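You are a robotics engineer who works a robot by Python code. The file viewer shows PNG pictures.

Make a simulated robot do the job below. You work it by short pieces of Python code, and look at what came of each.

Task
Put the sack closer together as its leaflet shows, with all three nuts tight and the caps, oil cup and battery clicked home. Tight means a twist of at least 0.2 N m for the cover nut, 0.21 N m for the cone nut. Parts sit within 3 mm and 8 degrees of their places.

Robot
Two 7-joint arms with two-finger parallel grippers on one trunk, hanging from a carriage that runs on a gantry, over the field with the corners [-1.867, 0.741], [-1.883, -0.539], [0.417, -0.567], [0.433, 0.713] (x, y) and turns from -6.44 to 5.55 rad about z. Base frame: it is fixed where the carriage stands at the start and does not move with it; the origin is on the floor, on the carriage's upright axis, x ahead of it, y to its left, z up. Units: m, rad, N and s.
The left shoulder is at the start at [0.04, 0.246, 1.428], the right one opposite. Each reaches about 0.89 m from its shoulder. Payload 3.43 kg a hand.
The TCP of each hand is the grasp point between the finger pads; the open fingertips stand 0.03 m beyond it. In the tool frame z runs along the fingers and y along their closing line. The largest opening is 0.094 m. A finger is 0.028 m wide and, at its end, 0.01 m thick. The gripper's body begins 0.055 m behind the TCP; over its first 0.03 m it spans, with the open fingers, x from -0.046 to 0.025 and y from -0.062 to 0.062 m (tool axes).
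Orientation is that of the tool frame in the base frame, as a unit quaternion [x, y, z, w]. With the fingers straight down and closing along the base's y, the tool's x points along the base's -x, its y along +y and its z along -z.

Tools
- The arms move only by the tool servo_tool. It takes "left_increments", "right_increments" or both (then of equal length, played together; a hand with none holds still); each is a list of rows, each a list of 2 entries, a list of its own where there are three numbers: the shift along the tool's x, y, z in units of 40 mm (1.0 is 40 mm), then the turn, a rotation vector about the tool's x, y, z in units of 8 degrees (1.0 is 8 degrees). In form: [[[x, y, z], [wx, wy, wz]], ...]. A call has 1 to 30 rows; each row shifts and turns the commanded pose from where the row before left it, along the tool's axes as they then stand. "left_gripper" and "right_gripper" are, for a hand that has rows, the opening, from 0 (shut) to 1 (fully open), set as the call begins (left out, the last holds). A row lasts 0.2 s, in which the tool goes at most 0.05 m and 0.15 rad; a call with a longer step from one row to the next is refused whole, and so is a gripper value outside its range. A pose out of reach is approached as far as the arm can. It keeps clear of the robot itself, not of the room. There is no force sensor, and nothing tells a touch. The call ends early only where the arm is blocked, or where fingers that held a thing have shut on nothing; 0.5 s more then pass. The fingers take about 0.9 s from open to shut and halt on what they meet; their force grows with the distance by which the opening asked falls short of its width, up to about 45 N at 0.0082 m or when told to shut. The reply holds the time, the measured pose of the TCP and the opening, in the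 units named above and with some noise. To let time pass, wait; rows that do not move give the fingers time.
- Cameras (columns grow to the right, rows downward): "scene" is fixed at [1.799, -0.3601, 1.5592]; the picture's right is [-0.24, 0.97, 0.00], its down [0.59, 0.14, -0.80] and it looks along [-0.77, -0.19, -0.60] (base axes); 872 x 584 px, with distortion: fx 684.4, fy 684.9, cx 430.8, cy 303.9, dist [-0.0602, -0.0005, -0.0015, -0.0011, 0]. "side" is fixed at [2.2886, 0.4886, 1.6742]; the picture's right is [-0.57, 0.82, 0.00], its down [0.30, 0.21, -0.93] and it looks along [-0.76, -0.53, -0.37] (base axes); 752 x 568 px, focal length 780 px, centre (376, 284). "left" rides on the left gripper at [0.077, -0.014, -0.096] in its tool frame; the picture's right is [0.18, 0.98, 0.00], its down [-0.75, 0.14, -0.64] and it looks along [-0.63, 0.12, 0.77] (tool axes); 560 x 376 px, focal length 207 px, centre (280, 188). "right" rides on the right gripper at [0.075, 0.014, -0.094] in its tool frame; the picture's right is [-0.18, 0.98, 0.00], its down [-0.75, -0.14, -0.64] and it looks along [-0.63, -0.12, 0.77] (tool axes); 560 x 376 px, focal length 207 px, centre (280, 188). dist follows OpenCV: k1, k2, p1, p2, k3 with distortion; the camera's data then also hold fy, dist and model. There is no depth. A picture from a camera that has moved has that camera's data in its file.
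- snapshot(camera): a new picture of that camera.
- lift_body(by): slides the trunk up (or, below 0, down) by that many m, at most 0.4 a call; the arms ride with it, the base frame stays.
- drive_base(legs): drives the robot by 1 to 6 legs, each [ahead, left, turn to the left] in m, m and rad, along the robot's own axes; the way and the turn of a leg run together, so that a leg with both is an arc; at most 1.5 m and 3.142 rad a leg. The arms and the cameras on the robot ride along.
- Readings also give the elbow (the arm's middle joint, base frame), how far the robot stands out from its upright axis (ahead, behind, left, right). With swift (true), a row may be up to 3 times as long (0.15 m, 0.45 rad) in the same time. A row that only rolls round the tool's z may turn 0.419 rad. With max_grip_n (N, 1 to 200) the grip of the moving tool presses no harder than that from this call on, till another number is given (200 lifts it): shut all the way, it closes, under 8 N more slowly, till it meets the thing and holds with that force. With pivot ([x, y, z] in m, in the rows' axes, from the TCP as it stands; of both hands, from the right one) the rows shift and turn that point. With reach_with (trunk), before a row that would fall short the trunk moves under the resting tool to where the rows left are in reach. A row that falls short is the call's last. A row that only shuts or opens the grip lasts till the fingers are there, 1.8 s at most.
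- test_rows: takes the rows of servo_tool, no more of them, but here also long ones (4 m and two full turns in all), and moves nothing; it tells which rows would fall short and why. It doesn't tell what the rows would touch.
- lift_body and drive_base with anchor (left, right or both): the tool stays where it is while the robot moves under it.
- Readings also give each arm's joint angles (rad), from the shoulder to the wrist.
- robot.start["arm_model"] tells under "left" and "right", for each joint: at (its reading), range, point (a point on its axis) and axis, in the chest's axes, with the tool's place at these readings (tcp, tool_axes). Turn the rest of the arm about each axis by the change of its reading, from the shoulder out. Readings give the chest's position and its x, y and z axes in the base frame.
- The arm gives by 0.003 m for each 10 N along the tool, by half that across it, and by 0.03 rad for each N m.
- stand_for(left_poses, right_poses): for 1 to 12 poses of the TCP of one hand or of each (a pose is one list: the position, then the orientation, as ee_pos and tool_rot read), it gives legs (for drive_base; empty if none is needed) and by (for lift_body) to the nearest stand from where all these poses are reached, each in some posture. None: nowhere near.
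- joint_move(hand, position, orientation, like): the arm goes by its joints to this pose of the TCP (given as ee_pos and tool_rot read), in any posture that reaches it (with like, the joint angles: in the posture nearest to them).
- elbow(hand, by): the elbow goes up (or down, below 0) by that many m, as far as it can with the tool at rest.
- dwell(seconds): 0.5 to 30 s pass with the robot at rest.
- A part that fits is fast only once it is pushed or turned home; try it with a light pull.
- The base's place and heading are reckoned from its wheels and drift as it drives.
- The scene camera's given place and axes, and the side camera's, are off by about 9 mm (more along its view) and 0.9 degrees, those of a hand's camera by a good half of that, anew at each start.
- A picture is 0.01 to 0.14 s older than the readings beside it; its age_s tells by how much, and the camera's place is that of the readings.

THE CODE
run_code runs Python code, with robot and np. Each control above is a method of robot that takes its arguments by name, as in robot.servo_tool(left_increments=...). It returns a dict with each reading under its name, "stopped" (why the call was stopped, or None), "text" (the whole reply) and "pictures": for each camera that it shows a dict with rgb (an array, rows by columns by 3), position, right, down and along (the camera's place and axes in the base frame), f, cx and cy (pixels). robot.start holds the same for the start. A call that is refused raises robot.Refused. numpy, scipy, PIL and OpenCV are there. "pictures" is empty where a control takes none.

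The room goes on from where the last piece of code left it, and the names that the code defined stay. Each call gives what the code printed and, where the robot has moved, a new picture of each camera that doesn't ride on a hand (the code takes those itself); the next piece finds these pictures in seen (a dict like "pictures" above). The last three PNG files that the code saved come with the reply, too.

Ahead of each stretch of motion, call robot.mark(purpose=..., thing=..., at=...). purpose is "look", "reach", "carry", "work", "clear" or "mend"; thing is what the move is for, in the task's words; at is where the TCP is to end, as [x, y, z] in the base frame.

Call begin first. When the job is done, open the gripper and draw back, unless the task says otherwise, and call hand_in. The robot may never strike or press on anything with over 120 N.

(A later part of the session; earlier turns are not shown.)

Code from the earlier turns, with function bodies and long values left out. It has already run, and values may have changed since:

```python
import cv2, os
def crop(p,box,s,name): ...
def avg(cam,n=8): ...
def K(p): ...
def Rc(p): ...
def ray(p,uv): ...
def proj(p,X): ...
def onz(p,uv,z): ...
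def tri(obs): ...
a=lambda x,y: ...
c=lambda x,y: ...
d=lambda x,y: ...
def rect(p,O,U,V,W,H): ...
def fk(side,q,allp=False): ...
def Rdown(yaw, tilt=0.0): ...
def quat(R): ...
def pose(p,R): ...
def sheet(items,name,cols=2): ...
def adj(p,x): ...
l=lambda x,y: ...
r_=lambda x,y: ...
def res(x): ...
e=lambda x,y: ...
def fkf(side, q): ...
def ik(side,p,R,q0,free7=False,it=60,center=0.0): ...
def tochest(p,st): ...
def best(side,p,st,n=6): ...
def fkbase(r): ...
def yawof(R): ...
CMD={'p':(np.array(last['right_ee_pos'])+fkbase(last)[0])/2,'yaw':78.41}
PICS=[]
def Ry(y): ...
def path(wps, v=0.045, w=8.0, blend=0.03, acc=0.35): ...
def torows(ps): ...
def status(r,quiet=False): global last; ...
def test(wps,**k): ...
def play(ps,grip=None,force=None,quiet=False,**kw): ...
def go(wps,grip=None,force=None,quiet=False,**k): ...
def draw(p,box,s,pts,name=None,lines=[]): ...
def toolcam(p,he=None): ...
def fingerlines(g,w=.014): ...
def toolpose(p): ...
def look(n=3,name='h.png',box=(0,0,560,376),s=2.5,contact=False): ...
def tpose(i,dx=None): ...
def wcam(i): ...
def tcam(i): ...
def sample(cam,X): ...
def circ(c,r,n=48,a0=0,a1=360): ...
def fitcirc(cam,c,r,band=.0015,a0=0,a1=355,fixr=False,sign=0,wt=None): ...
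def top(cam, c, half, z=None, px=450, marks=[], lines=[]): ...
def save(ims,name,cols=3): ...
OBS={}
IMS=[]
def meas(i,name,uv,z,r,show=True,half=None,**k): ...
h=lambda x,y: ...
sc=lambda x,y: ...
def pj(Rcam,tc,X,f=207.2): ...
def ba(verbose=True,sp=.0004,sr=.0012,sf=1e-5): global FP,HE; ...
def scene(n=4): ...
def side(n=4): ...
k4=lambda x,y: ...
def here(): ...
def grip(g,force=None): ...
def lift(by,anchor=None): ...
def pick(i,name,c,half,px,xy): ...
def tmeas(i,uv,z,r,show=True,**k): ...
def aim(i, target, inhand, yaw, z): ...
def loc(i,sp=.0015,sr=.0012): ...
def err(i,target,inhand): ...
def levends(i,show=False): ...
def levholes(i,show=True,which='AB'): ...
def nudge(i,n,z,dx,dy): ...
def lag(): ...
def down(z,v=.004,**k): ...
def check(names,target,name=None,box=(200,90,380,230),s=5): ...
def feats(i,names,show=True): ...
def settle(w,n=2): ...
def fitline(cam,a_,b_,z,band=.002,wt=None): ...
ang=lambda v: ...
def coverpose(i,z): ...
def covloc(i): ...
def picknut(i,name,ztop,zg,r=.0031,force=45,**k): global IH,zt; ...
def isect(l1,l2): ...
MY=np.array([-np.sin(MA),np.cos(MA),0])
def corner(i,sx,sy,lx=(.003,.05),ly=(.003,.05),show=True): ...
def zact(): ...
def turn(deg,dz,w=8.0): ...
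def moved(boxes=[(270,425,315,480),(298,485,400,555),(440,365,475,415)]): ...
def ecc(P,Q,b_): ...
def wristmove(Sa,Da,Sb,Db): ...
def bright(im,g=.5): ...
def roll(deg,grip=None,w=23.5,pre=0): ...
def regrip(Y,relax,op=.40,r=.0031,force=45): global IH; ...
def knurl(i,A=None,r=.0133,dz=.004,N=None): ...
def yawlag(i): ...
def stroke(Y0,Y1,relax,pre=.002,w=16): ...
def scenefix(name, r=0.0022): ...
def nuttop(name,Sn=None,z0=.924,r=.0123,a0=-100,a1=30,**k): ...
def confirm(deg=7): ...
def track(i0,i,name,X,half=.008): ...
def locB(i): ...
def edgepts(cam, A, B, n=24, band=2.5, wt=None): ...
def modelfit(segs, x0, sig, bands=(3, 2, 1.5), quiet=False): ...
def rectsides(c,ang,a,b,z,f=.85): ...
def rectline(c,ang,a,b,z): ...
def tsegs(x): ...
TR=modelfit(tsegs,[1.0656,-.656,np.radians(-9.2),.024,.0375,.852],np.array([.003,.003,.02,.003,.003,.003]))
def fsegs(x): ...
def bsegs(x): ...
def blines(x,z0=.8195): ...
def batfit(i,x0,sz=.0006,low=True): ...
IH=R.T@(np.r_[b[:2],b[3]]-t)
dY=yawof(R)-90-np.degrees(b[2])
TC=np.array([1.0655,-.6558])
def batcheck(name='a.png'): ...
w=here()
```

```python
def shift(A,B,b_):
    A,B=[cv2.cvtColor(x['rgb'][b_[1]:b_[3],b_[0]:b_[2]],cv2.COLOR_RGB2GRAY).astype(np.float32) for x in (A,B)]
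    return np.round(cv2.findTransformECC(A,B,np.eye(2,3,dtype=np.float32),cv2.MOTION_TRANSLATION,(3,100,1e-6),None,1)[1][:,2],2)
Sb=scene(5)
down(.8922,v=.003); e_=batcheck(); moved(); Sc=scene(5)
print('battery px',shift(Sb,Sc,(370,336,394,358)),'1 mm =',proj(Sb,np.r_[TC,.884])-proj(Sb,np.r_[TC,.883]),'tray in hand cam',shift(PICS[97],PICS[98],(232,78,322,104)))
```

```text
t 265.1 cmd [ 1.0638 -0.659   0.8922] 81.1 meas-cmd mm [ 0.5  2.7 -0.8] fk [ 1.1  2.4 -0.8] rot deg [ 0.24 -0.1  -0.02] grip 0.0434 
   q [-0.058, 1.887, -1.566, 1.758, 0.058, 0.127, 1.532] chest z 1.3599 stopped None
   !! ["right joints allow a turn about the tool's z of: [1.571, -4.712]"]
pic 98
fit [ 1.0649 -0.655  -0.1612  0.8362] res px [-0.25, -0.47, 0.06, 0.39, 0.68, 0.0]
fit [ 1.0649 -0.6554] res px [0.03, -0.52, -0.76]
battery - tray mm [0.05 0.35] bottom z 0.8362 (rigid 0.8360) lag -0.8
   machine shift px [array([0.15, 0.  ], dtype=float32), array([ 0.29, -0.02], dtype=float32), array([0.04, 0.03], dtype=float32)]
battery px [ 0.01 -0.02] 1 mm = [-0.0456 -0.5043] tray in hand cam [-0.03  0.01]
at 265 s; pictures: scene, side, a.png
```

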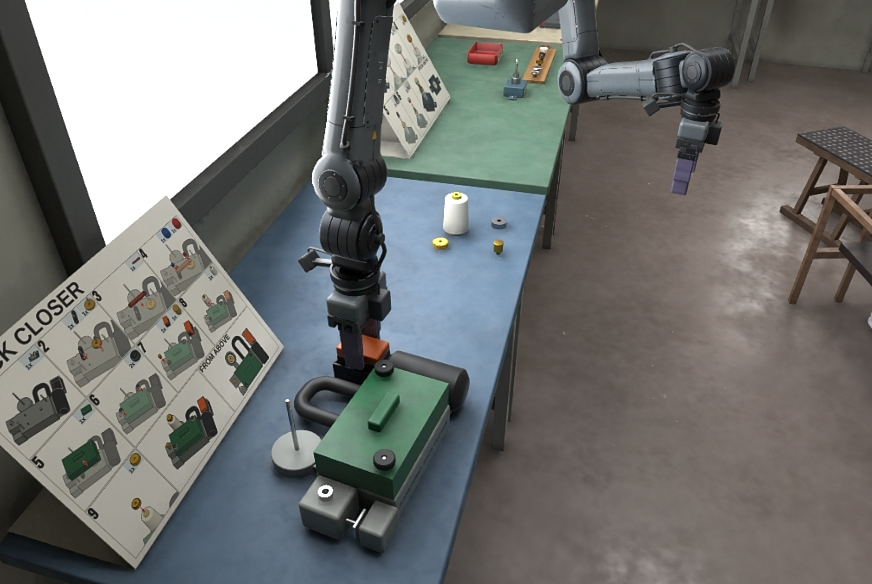

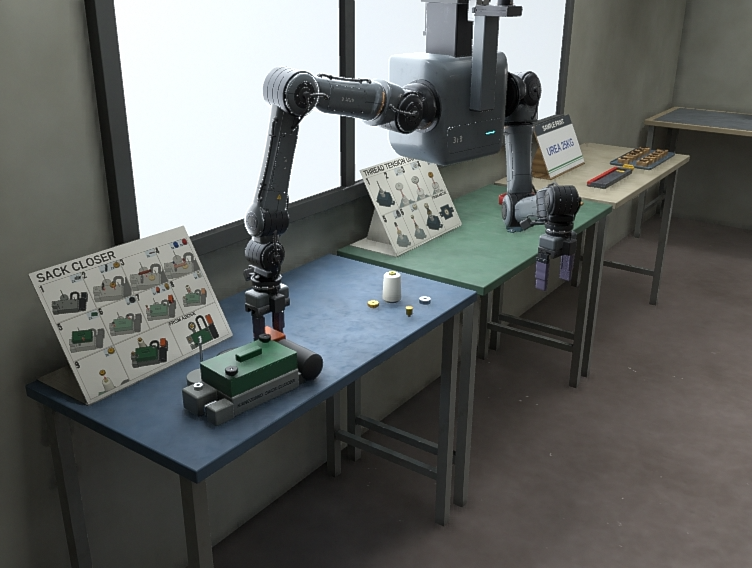

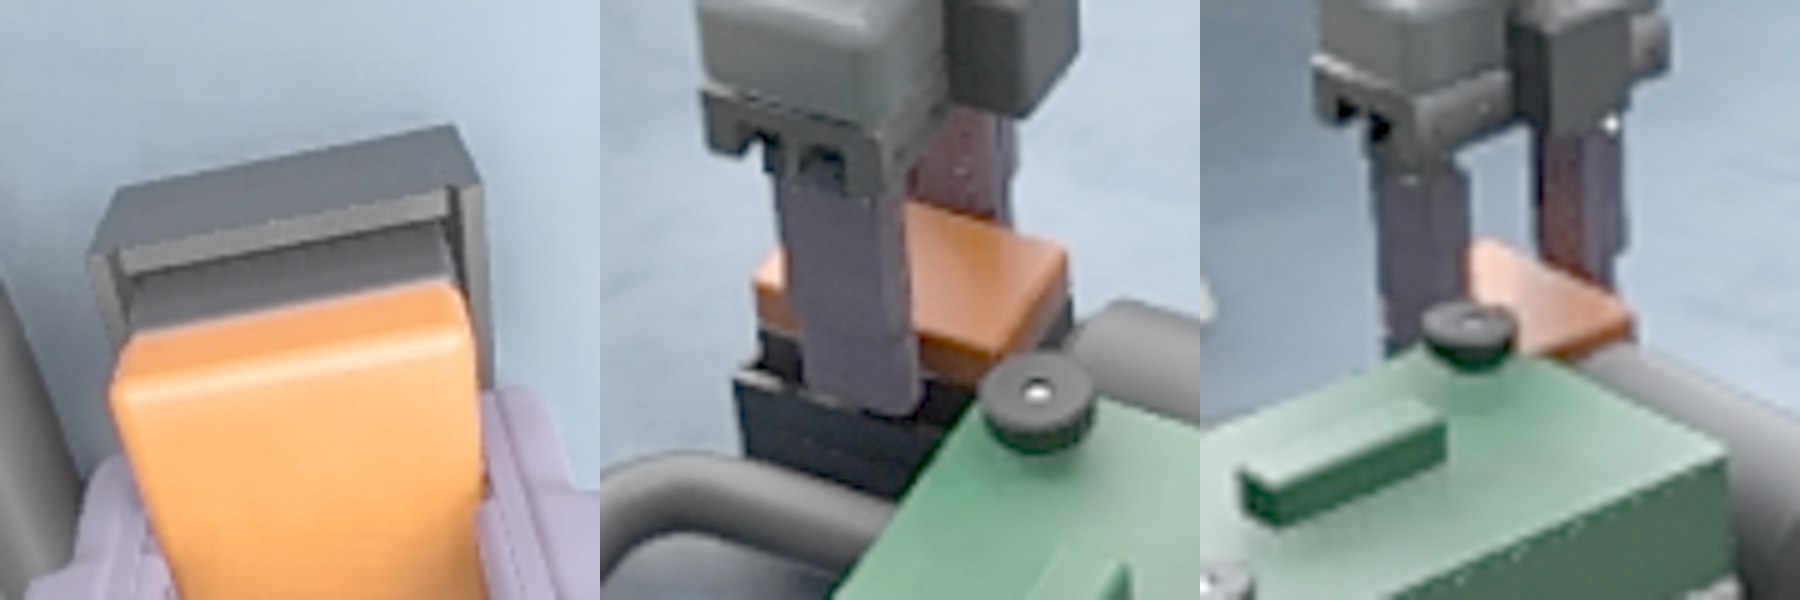

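```python
for i in (5,8,14,21,28,38,39,40,48,49,50,58,97,98):
    g=PICS[i]['log']; print(i,np.round(((g['pm']+g['pf'])/2-g['cmd'])*1e3,1),round(g['cmd'][2],4),round(g['g'],4))
Sn=scene(5);Dn=side(5);X=np.array([.675,-.5124,.833]);ims=[]
for c_,hw in [(Sn,16),(Dn,12)]+[(wcam(i),h_) for i,h_ in ((2,24),(3,24),(4,20),(76,45),(77,50),(91,20))]:
    u=proj(c_,X).astype(int); ims.append(draw(c_,(u[0]-hw,u[1]-hw,u[0]+hw,u[1]+hw),200/hw,[]))
save(ims,'a.png',4)
```

```text
5 [ 0.4  0.3 -0.8] 0.886 0.0378
8 [ 0.1  0.2 -0.2] 1.0 0.0171
14 [0.8 0.5 1. ] 0.972 0.034
21 [ 0.7  0.3 -0.3] 0.975 0.0578
28 [ 0.4 -0.9  2.4] 0.972 0.0324
38 [ 2.2  0.7 10.6] 0.9055 0.0139
39 [1.5 0.8 1. ] 0.9192 0.0136
40 [ 1.   0.7 -0.7] 0.972 0.0257
48 [1.1 0.9 8.9] 0.908 0.016
49 [-0.4  1.  -0.3] 0.9196 0.016
50 [-0.1  0.1  0.4] 1.061 0.0358
58 [-0.4  0.1 -0.7] 0.988 0.0434
97 [0.4 2.  8.5] 0.883 0.0434
98 [ 0.8  2.5 -0.8] 0.8922 0.0434
at 265 s; pictures: a.png
```

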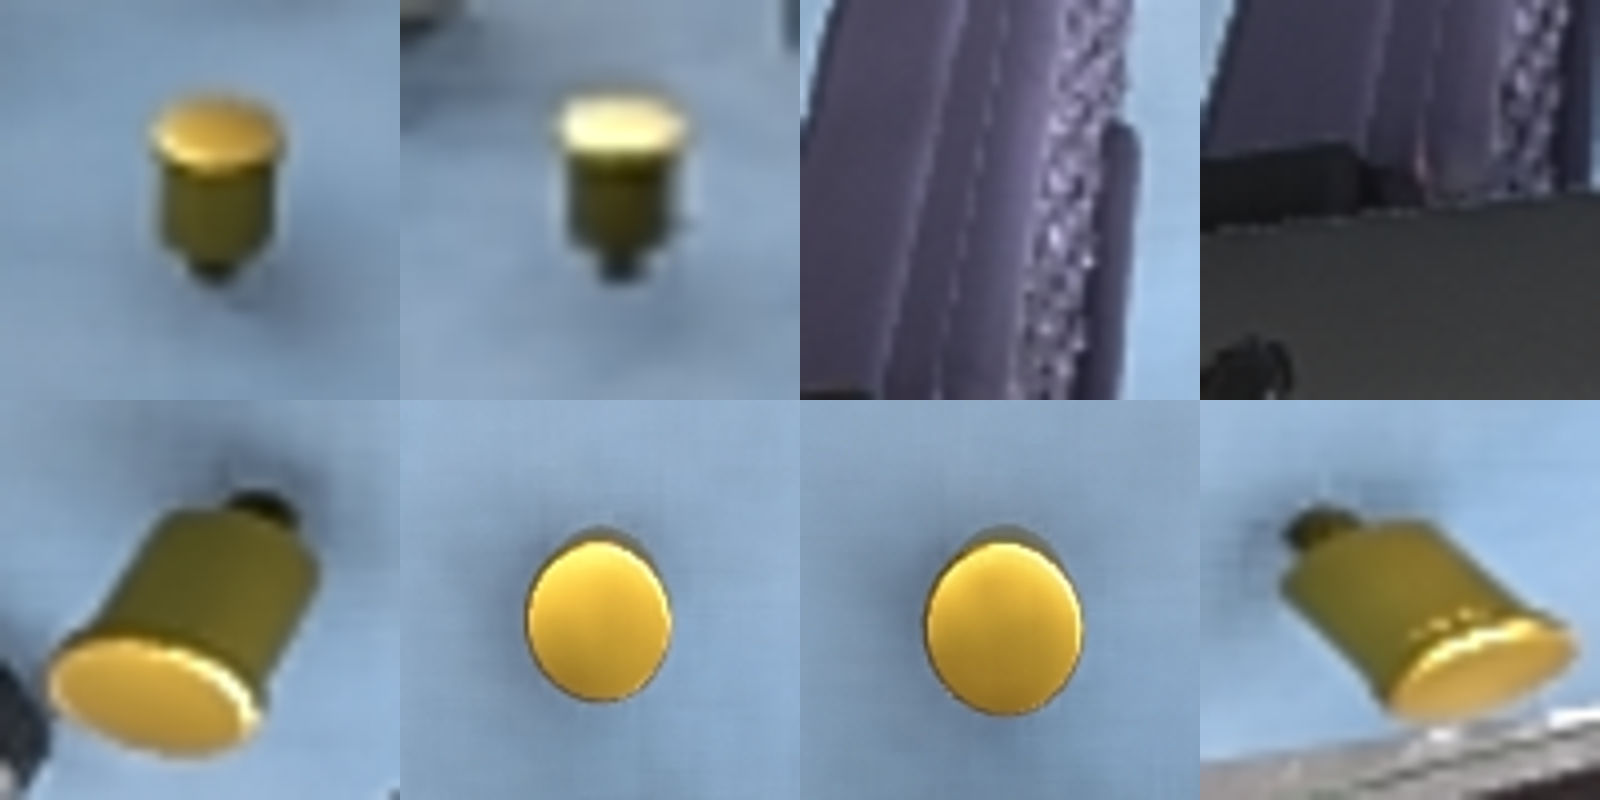

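```python
down(.8947,v=.003); e_=batcheck(); moved(); Sc=scene(5)
print('battery px',shift(Sb,Sc,(370,336,394,358)),'tray in hand cam',shift(PICS[97],PICS[99],(232,78,322,104)))
def oilsil(x): return [circ(np.r_[x[:2],z],r) for z,r in((x[2],.0097),(x[2]-.018,.0085),(.819,.003))]
c76=meas(76,'oilT',[.675,-.5124,0],.845,.0097,wt=[-1,0,1],band=.002,show=False);ims=[]
for c_,hw in [(Sn,16),(Dn,12)]+[(wcam(i),h_) for i,h_ in ((8,14),(4,20),(76,45),(91,20))]:
    u=proj(c_,X).astype(int); ims.append(draw(c_,(u[0]-hw,u[1]-hw,u[0]+hw,u[1]+hw),200/hw,[],lines=oilsil(c76)))
save(ims,'b.png',3)
```

```text
t 266.2 cmd [ 1.0638 -0.659   0.8947] 81.1 meas-cmd mm [0.9 1.5 1.7] fk [1.1 2.3 1.3] rot deg [ 0.16 -0.01 -0.02] grip 0.0434 
   q [-0.058, 1.899, -1.566, 1.768, 0.058, 0.129, 1.534] chest z 1.3603 stopped None
   !! ["right joints allow a turn about the tool's z of: [1.571, -4.887]"]
pic 99
fit [ 1.0651 -0.6556 -0.1622  0.8409] res px [-0.22, -0.4, 0.02, 0.48, 0.63, -0.02]
fit [ 1.0654 -0.6557] res px [-0.01, -0.37, -0.91]
battery - tray mm [-0.22  0.15] bottom z 0.8409 (rigid 0.8408) lag 1.5
   machine shift px [array([0.13, 0.03], dtype=float32), array([ 0.29, -0.03], dtype=float32), array([0.03, 0.03], dtype=float32)]
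battery px [-0.31 -2.18] tray in hand cam [-1.15 -1.14]
76 oilT [ 0.6749 -0.5122  0.845 ] r 9.76 e 0.06
at 266 s; pictures: scene, side, a.png, b.png
```

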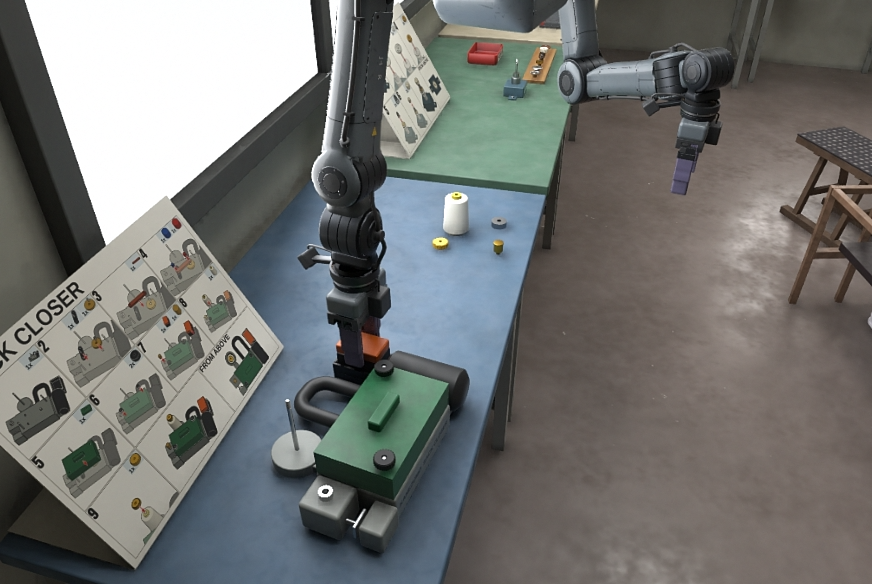

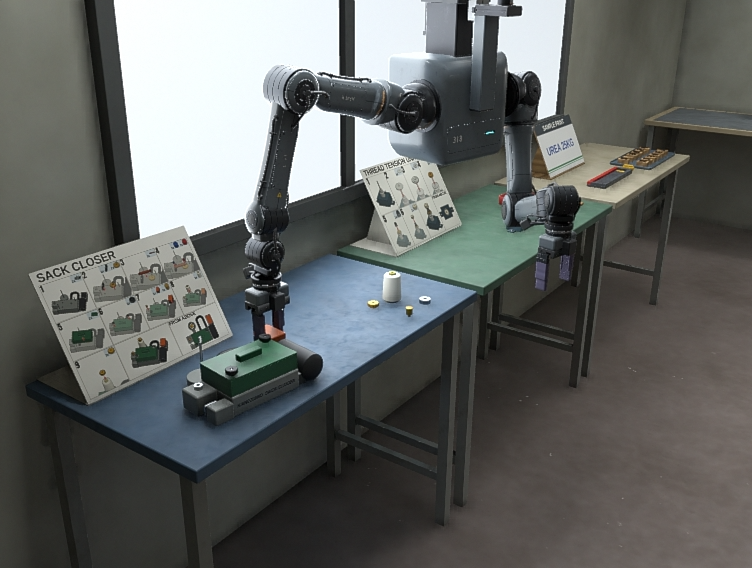

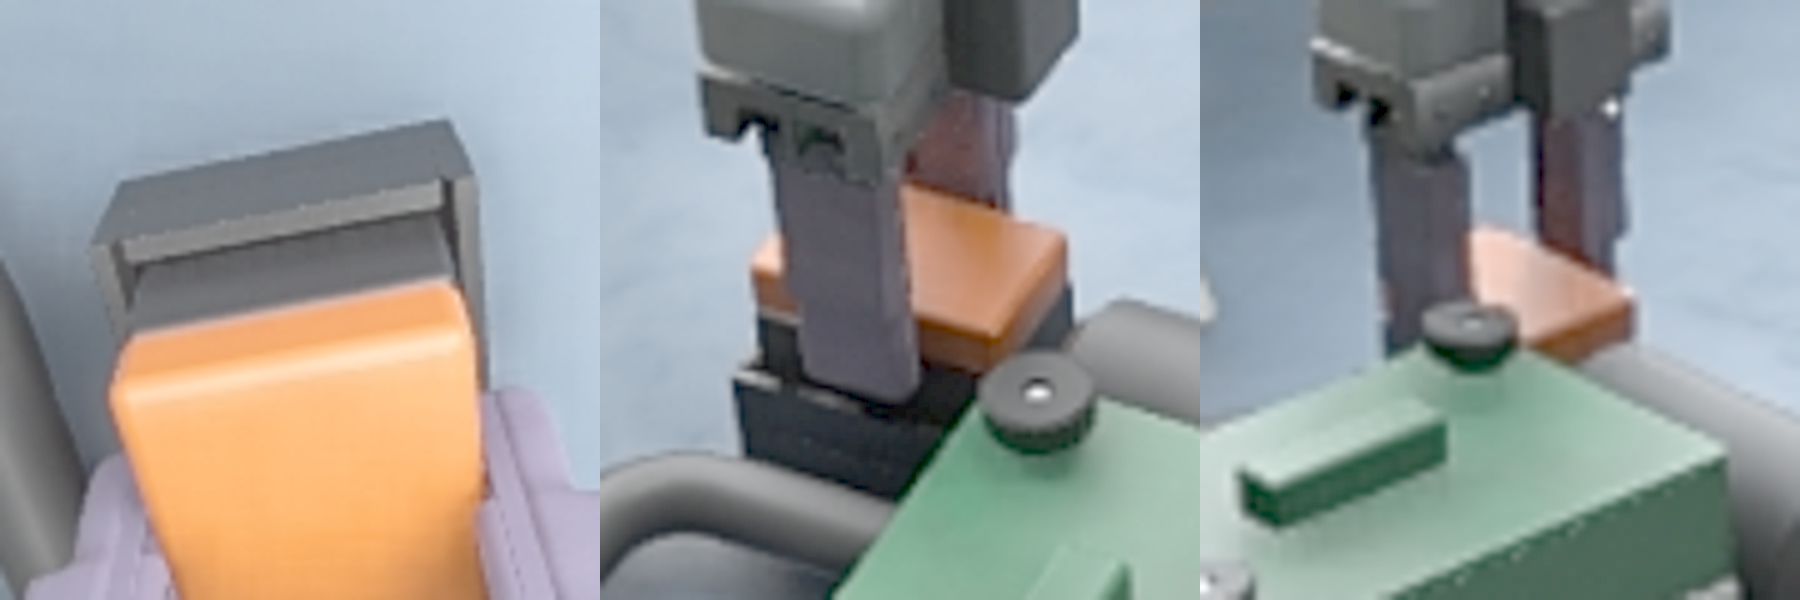

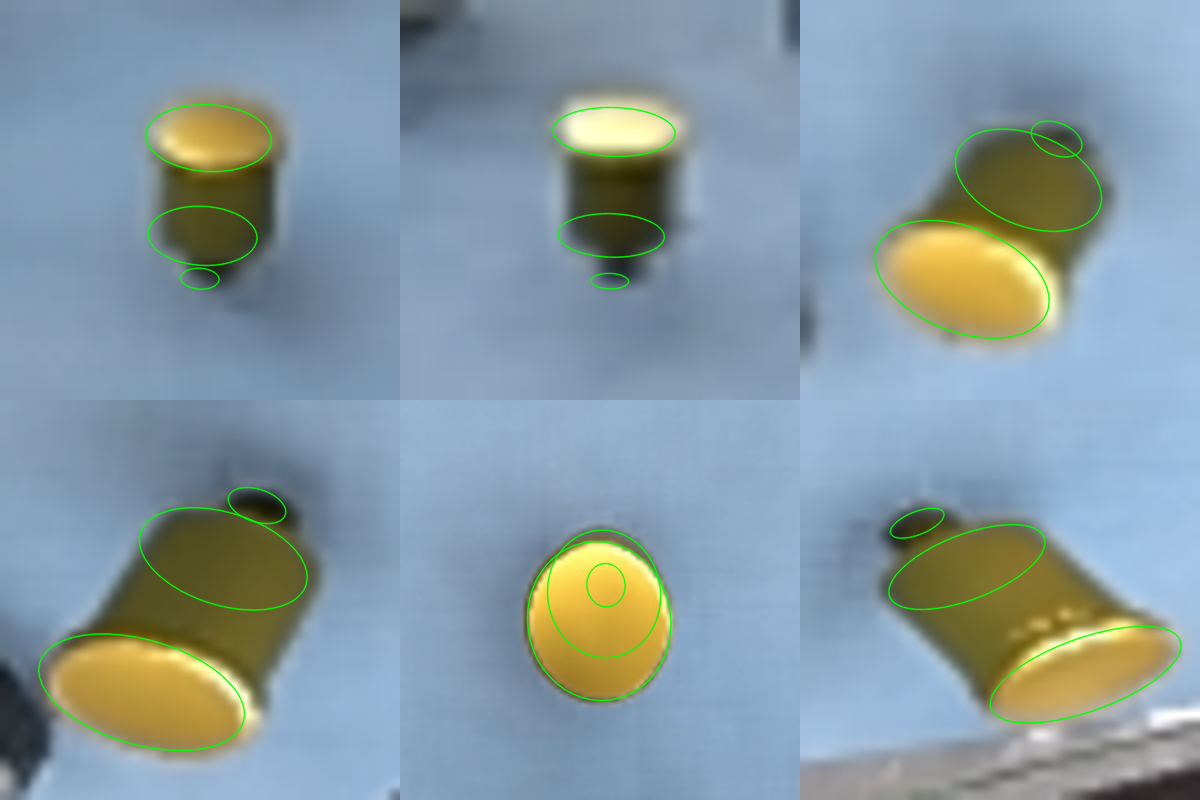

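```python
robot.mark(purpose='mend',thing='battery',at=[float(CMD['p'][0]),float(CMD['p'][1]),.891])
down(.917,v=.008,quiet=True); down(.908,v=.006); e_=batcheck()
w=here(); w[0]-=e_[0]*.7*(abs(e_[0])>.0005); w[1]-=e_[1]*.7*(abs(e_[1])>.0005)
assert np.abs(e_).max()<.002
robot.mark(purpose='work',thing='battery',at=[float(CMD['p'][0]),float(CMD['p'][1]),.891])
go([[w[0],w[1],.906,w[3]],[w[0],w[1],.882,w[3]]],v=.0035,blend=.001); e_=batcheck(); moved(); Sc=scene(5)
print('battery px vs first seat',shift(Sb,Sc,(370,336,394,358)))
```

```text
!! ["right joints allow a turn about the tool's z of: [1.571, -4.887]"]
t 268.6 cmd [ 1.0638 -0.659   0.908 ] 81.1 meas-cmd mm [0.9 1.9 1.2] fk [0.8 1.1 1.3] rot deg [ 0.32 -0.03 -0.02] grip 0.0434 
   q [-0.058, 1.937, -1.571, 1.796, 0.061, 0.141, 1.532] chest z 1.3602 stopped None
   !! ["right joints allow a turn about the tool's z of: [1.571, -4.887]"]
pic 100
fit [ 1.0649 -0.6561 -0.1596  0.854 ] res px [-0.15, -0.28, -0.11, 0.5, 0.79, -0.11]
fit [ 1.0651 -0.6563] res px [-0.0, -0.33, -0.76]
battery - tray mm [-0.16  0.23] bottom z 0.8540 (rigid 0.8538) lag 1.3
t 270.8 cmd [ 1.0638 -0.659   0.882 ] 81.1 meas-cmd mm [1.1 1.4 9.8] fk [1.5 1.8 9.3] rot deg [ 0.24 -0.1   0.14] grip 0.0434 
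   q [-0.056, 1.883, -1.566, 1.756, 0.056, 0.127, 1.532] chest z 1.3608 stopped None
   !! ["right joints allow a turn about the tool's z of: [1.571, -4.712]"]
pic 101
fit [ 1.0654 -0.6559 -0.1625  0.8363] res px [-0.23, -0.45, 0.04, 0.51, 0.64, -0.0]
fit [ 1.0652 -0.6562] res px [-0.02, -0.51, -0.83]
battery - tray mm [0.22 0.32] bottom z 0.8363 (rigid 0.8361) lag 9.6
   machine shift px [array([0.14, 0.  ], dtype=float32), array([ 0.29, -0.03], dtype=float32), array([0.08, 0.03], dtype=float32)]
battery px vs first seat [-0.03 -0.  ]
at 271 s; pictures: scene, side, a.png
```

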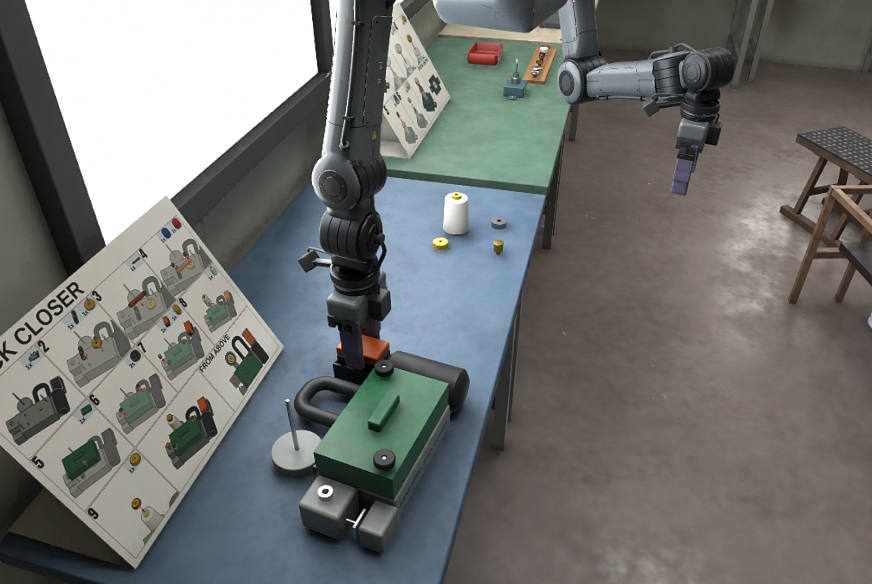

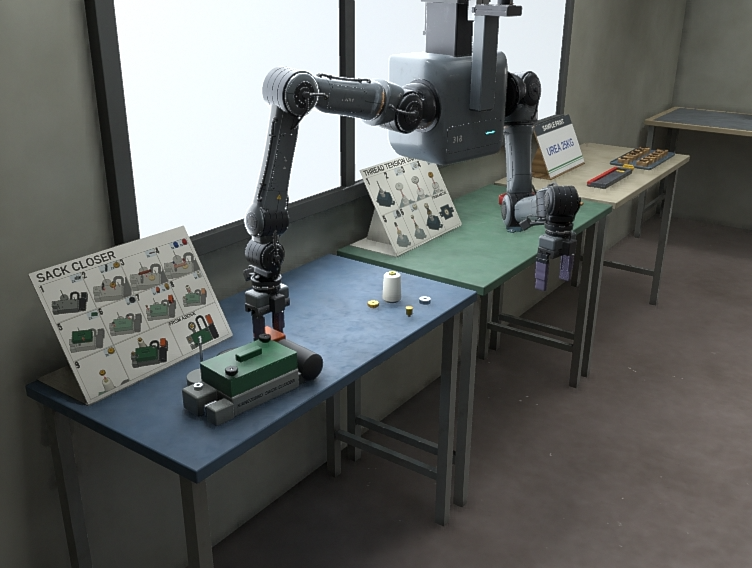

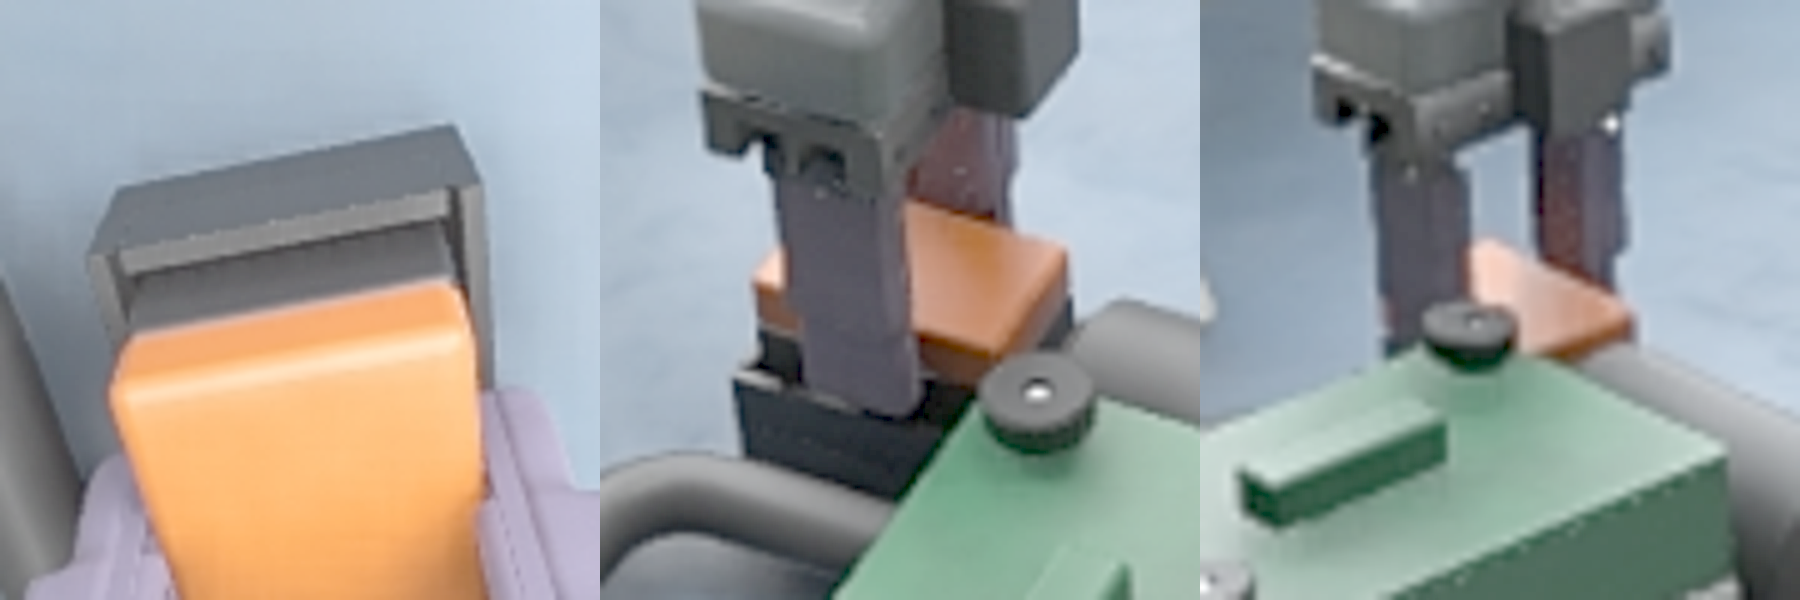

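```python
down(.8920,v=.003); e_=batcheck(); moved(); Sc=scene(5)
print('battery px',shift(Sb,Sc,(370,336,394,358)),'tray in hand cam',shift(PICS[101],PICS[102],(232,78,322,104)))
```

```text
t 272.2 cmd [ 1.0638 -0.659   0.892 ] 81.1 meas-cmd mm [ 1.   1.4 -0.2] fk [ 2.6  2.8 -1.3] rot deg [ 0.24 -0.1   0.14] grip 0.0434 
   q [-0.056, 1.887, -1.567, 1.758, 0.058, 0.127, 1.532] chest z 1.3591 stopped None
   !! ["right joints allow a turn about the tool's z of: [1.571, -4.712]"]
pic 102
fit [ 1.0659 -0.6554 -0.1627  0.836 ] res px [-0.26, -0.46, 0.07, 0.54, 0.61, -0.0]
fit [ 1.0658 -0.6558] res px [-0.02, -0.45, -0.68]
battery - tray mm [0.16 0.4 ] bottom z 0.8360 (rigid 0.8358) lag -0.7
   machine shift px [array([0.12, 0.  ], dtype=float32), array([ 0.29, -0.02], dtype=float32), array([0.05, 0.02], dtype=float32)]
battery px [-0.02 -0.01] tray in hand cam [-0.03  0.01]
at 272 s; pictures: scene, side, a.png
```

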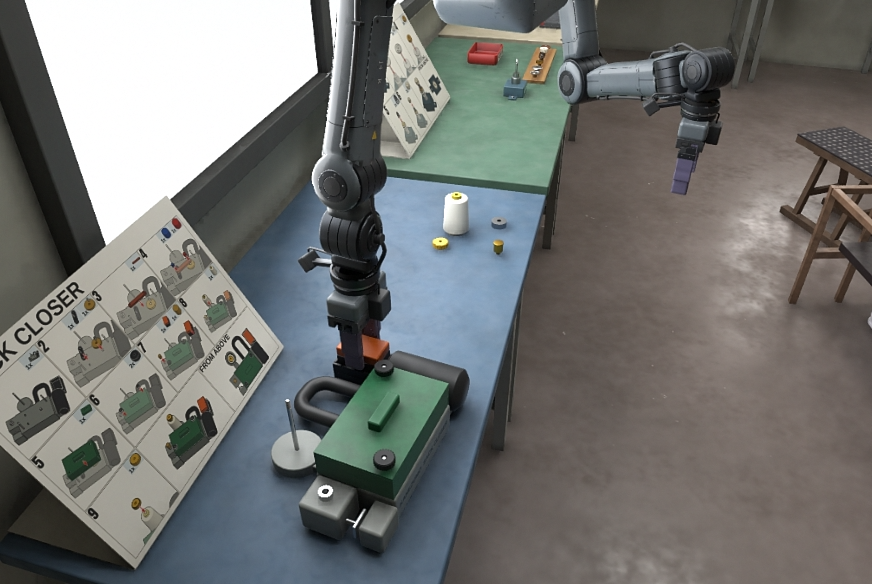

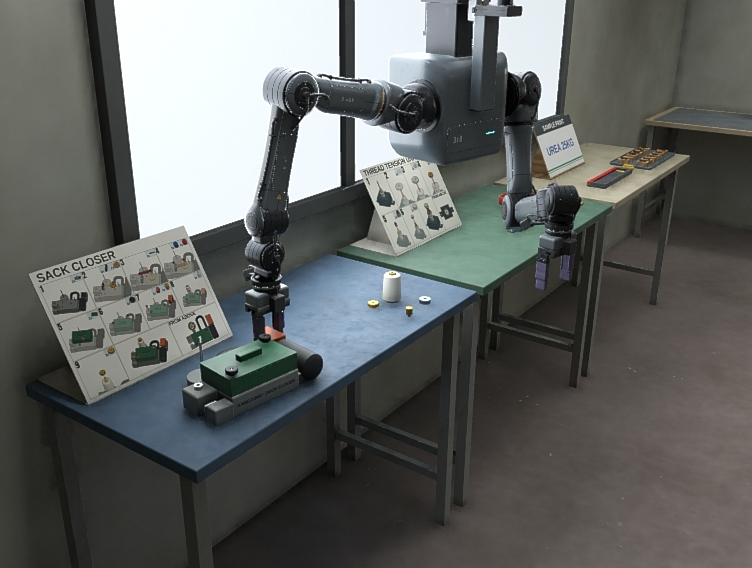

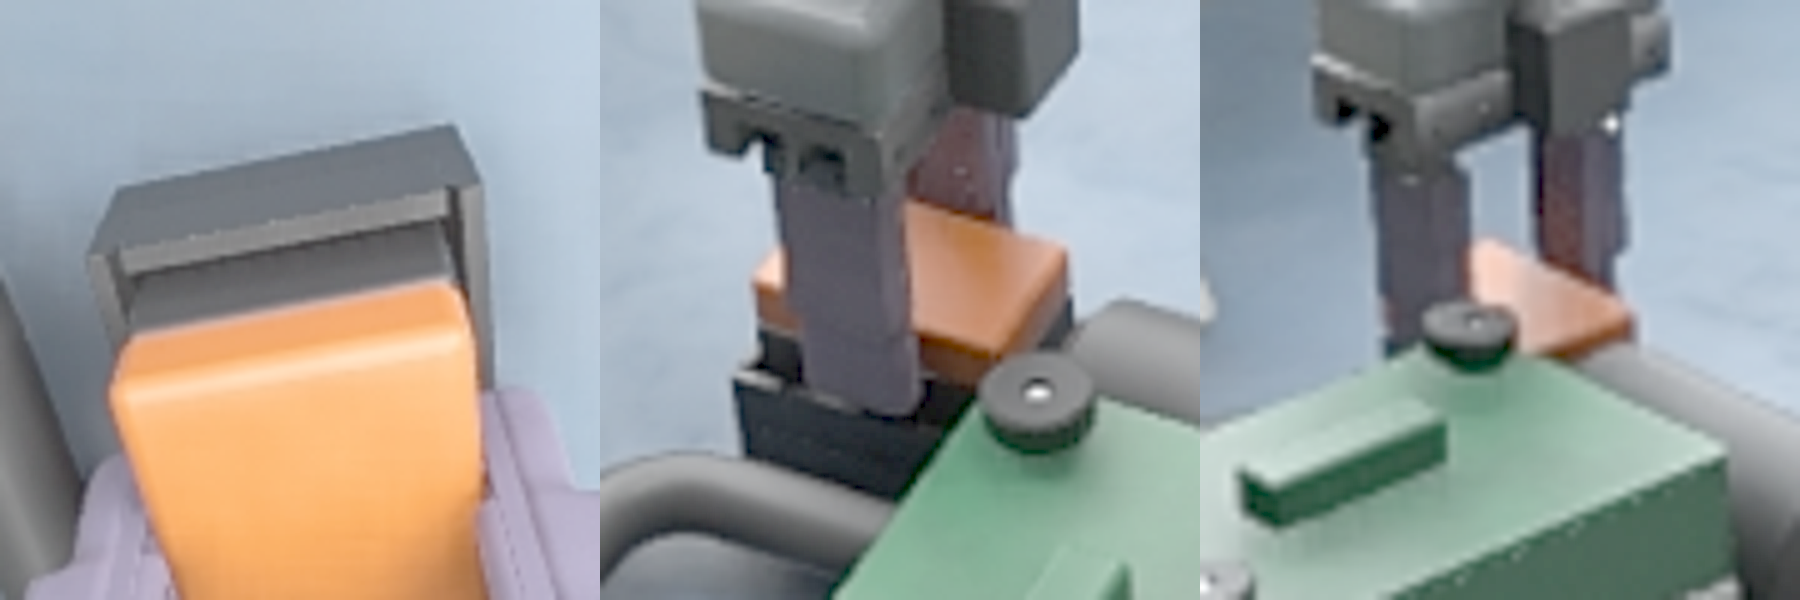

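```python
robot.mark(purpose='clear',thing='battery',at=[1.064,-.659,.97])
w=here();w[2]=.8895
play(np.array([w]*3),grip=.55,quiet=True)
lift(.08)
OC=np.array([.675,-.5118])
robot.mark(purpose='reach',thing='oil cup',at=[.675,-.512,.857])
test([[OC[0]-.001,OC[1]-.001,.965,150],[OC[0]-.001,OC[1]-.001,.856,150]])
go([[OC[0]-.001,OC[1]-.001,.965,150],[OC[0]-.001,OC[1]-.001,.888,150]],grip=.42,blend=.045)
i=look()['id']; IMS.clear(); meas(i,'oilT',[*OC,0],.845,.00975,wt=[-1,0,1],band=.003); Sc=scene(5)
print('battery px',shift(Sb,Sc,(380,343,394,358)));moved(); save(IMS+[draw(PICS[i],(240,90,320,170),6,[])],'a.png')
```

```text
!! ["right joints allow a turn about the tool's z of: [1.571, -4.712]"]
t 274.7 cmd [ 1.0638 -0.659   0.9695] 81.1 meas-cmd mm [1.1 2.2 0. ] fk [-0.2  1.9  0.3] rot deg [ 0.24 -0.1  -0.02] grip 0.0518 
   q [-0.07, 1.883, -1.562, 1.758, 0.066, 0.124, 1.534] chest z 1.4398 stopped None
every row is in reach
t 277.8 cmd [ 0.674  -0.5128  0.888 ] 150.0 meas-cmd mm [ 3.2  3.3 -1.1] fk [ 3.1  4.8 -0.8] rot deg [-0.11  0.03 -0.02] grip 0.0398 
   q [0.005, 1.129, -1.279, 2.211, -0.543, -1.033, 0.674] chest z 1.4399 stopped None
   !! ["right joints allow a turn about the tool's z of: [4.538, -4.189]"]
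pic 103
103 oilT [ 0.676  -0.5124  0.845 ] r 9.77 e 0.07
battery px [0.41 0.47]
   machine shift px [array([0.14, 0.03], dtype=float32), array([ 0.27, -0.  ], dtype=float32), array([0.12, 0.01], dtype=float32)]
at 278 s; pictures: scene, side, h.png, a.png
```

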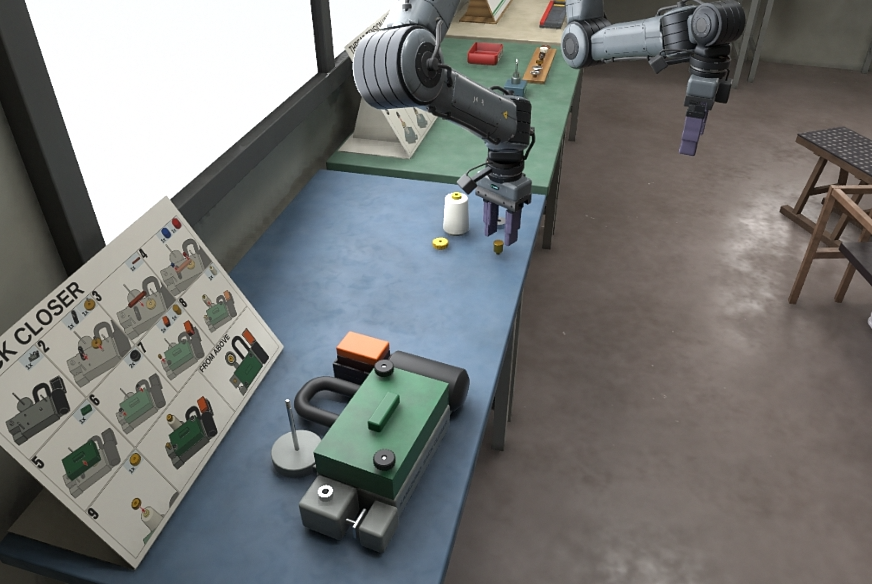

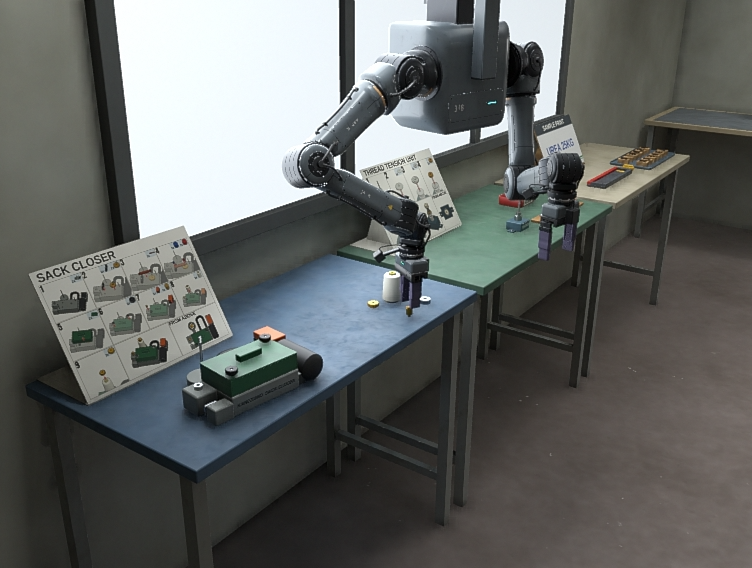

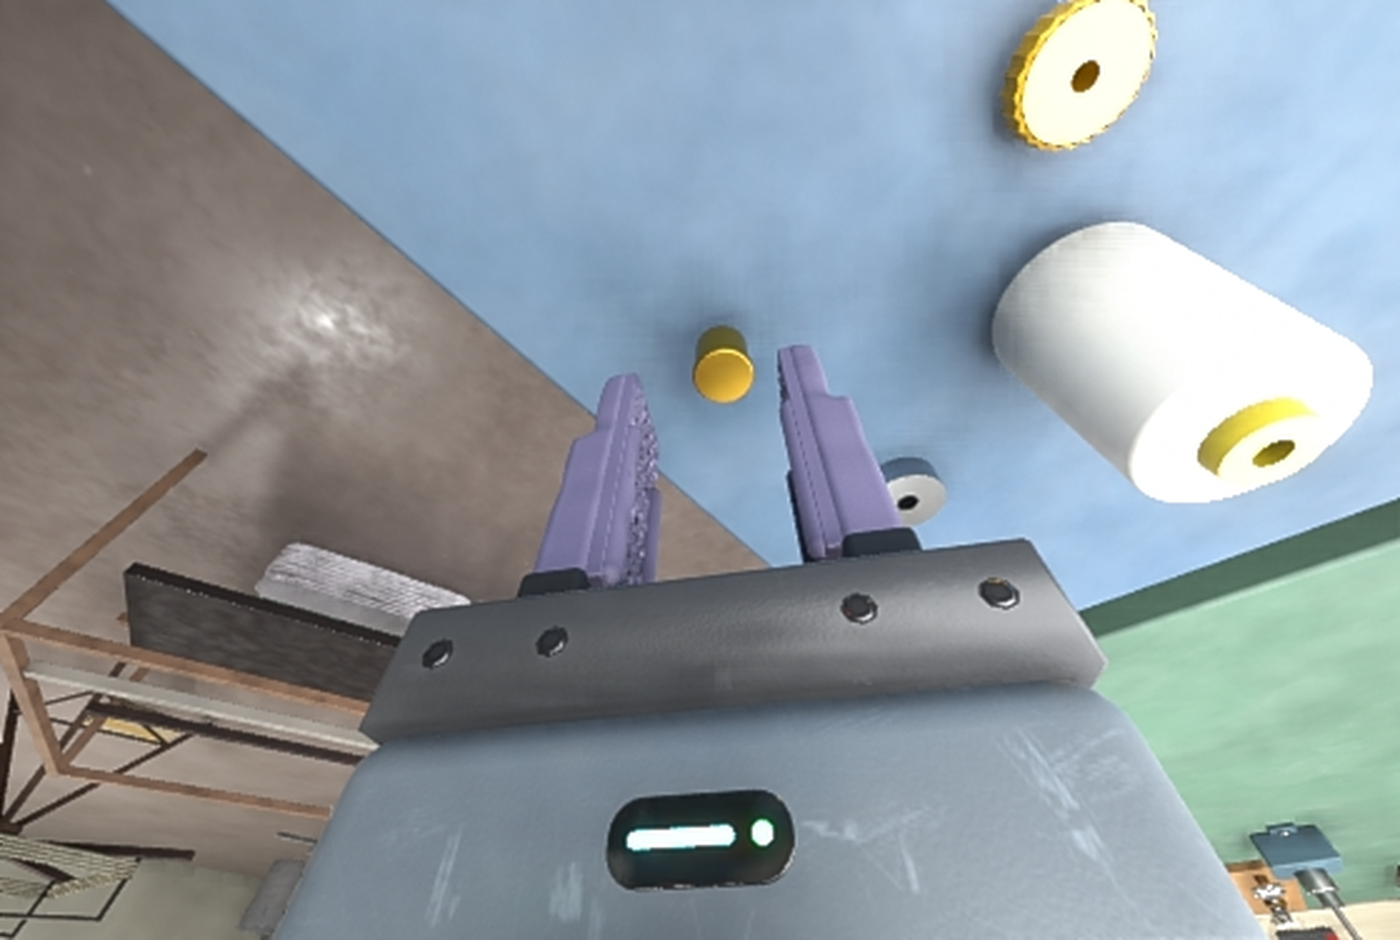

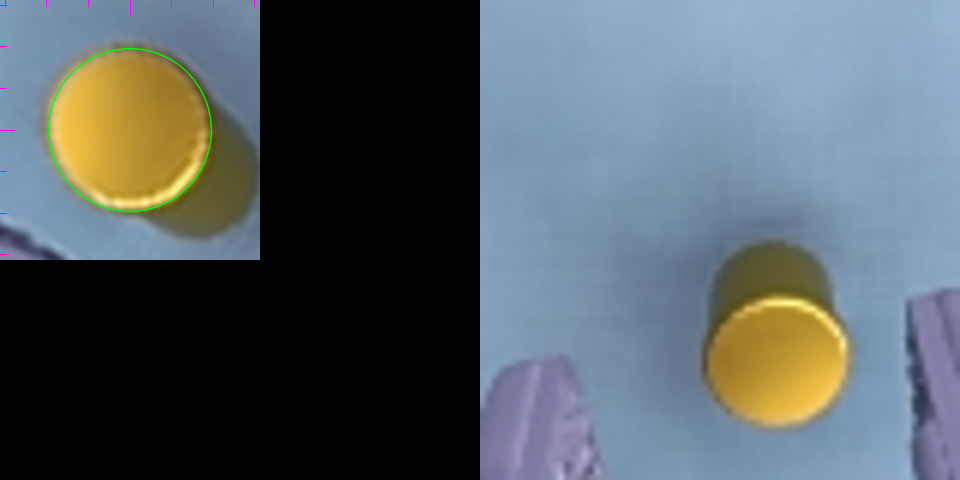

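```python
w=aim(103,onz(wcam(103),OBS[(103,'oilT')],.845),np.array([0,-.0002,.012]),150,.857); w[3]=150; print(w)
go([w],v=.015)
j=look(name=None)['id']; zt=tpose(j)[0][2]-.845; IMS.clear()
A=tmeas(j,[0,0,0],zt,.00975,band=.003,wt=[-1,0,1]); B=tmeas(j,A,zt+.018,.0085,band=.002,wt=[-1,0,1],a0=-75,a1=75)
save(IMS+[draw(PICS[j],(240,110,320,190),6,[])],'a.png')
```

```text
[np.float64(0.6727888336470541), np.float64(-0.5166216579564361), 0.857, 150]
t 279.0 cmd [ 0.6728 -0.5166  0.857 ] 150.0 meas-cmd mm [0.3 3.6 1.6] fk [1.2 2.6 1.7] rot deg [ 0.03  0.11 -0.13] grip 0.0398 
   q [0.021, 1.087, -1.356, 2.119, -0.4, -1.004, 0.565] chest z 1.4406 stopped None
   !! ["right joints allow a turn about the tool's z of: [4.538, -4.189]"]
pic 104
104 in hand [-0.56 -1.83 13.64] r 9.79 e 0.12
104 in hand [ 0.12 -1.68 31.64] r 8.54 e 0.05
at 279 s; pictures: scene, side, a.png
```

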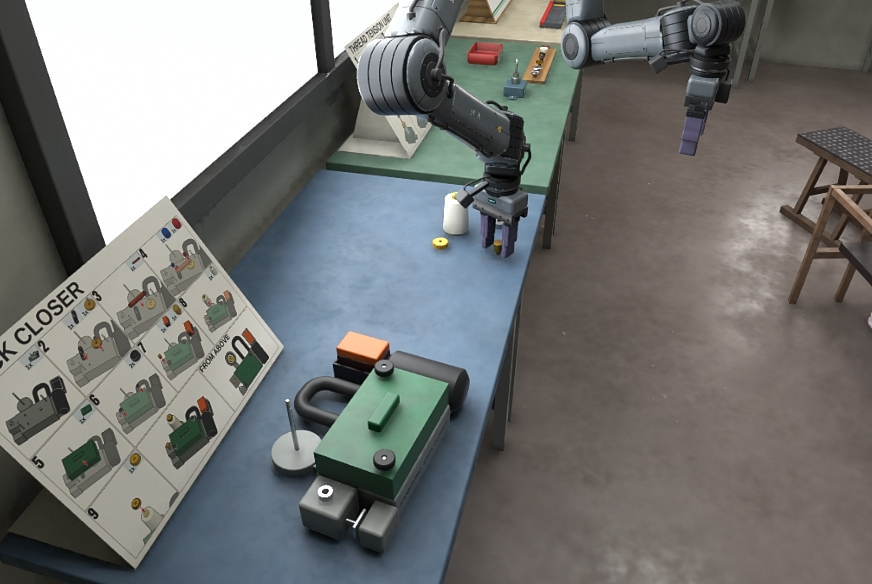

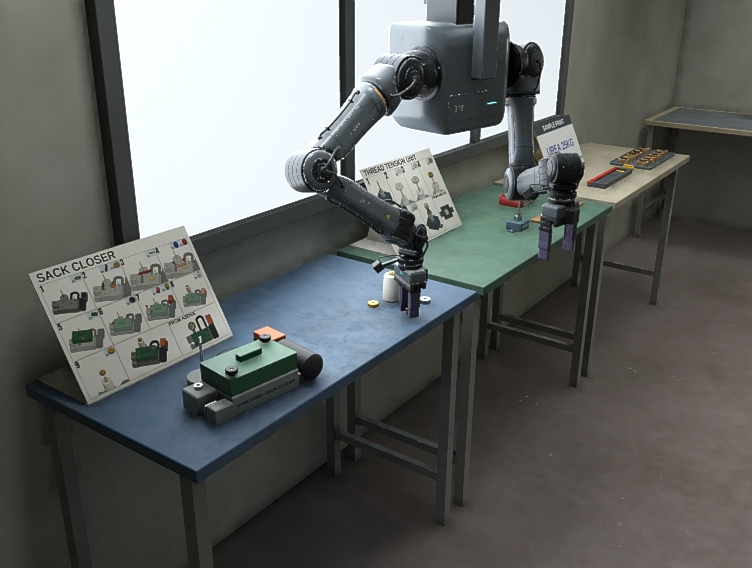

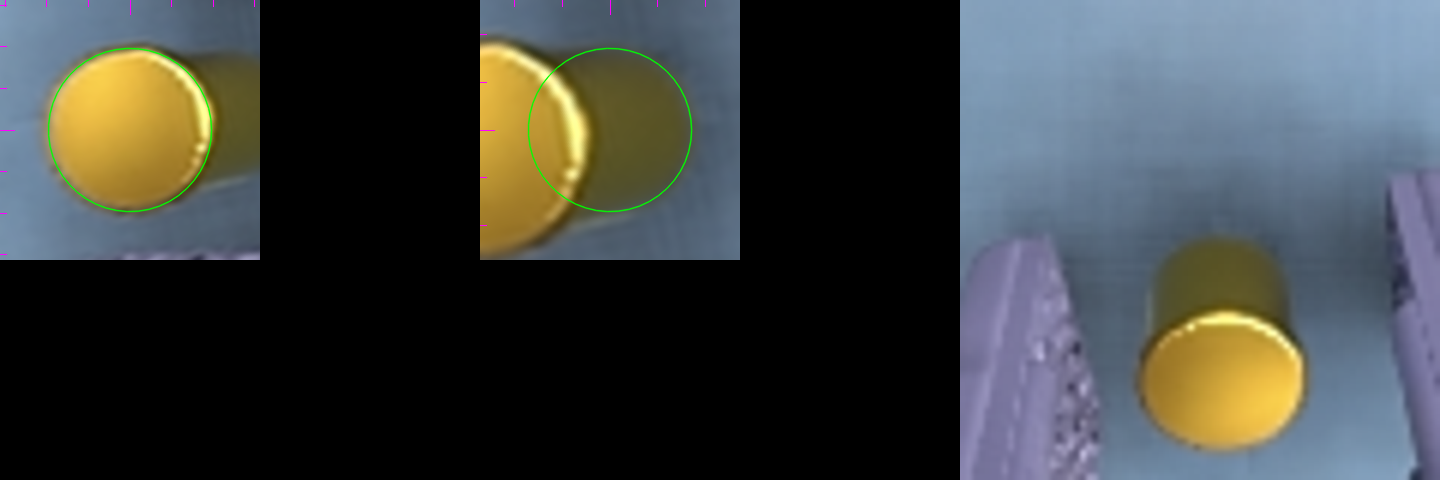

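```python
def oilin(j,show=False):
    A=tmeas(j,[0,0,0],zt,.00975,band=.002,wt=[-1,0,1],show=show); B=tmeas(j,A,zt+.018,.0085,band=.002,wt=[-1,0,1],a0=-75,a1=75,fixr=True,show=show); return A,B
d_=Ry(CMD['yaw'])@[0,-.0012,0]; w=here(); w[0]+=d_[0];w[1]+=d_[1]
play(np.array([w]*2),grip=.29)
j=look(name=None)['id']; zt=(zt+tpose(j)[0][2]-.845)/2; A0,B0=oilin(j)
ey=(A0[1]+B0[1])/2+.0002; assert abs(ey)<.0015
d_=Ry(CMD['yaw'])@[0,ey*.7*(abs(ey)>.0004),0]; w=here(); w[0]+=d_[0];w[1]+=d_[1]
play(np.array([w]*4),grip=0,force=45)
j=look(name=None)['id']; IMS.clear(); A,B=oilin(j,True)
save(IMS+[draw(PICS[j],(240,110,320,190),6,[])],'a.png')
```

```text
t 279.7 cmd [ 0.6734 -0.5156  0.857 ] 150.0 meas-cmd mm [0.4 2.4 1.8] fk [0.9 2.9 1.9] rot deg [ 0.03  0.11 -0.13] grip 0.0277 
   q [0.023, 1.087, -1.353, 2.119, -0.407, -1.002, 0.569] chest z 1.4406 stopped None
   !! ["right joints allow a turn about the tool's z of: [4.538, -4.189]"]
pic 105
105 in hand [-0.58 -0.35 13.76] r 9.88 e 0.11
105 in hand [ 0.14 -0.39 31.76] r 8.50 e 0.05
t 281.1 cmd [ 0.6734 -0.5156  0.857 ] 150.0 meas-cmd mm [1.7 2.8 1.2] fk [0.9 2.7 2.8] rot deg [ 0.03  0.11 -0.13] grip 0.0182 
   q [0.023, 1.089, -1.353, 2.122, -0.408, -1.002, 0.571] chest z 1.4406 stopped None
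   !! ["right joints allow a turn about the tool's z of: [4.538, -4.189]"]
pic 106
106 in hand [ 0.06  0.1  13.76] r 9.75 e 0.19
106 in hand [ 0.64 -0.16 31.76] r 8.50 e 0.09
at 281 s; pictures: scene, side, a.png
```

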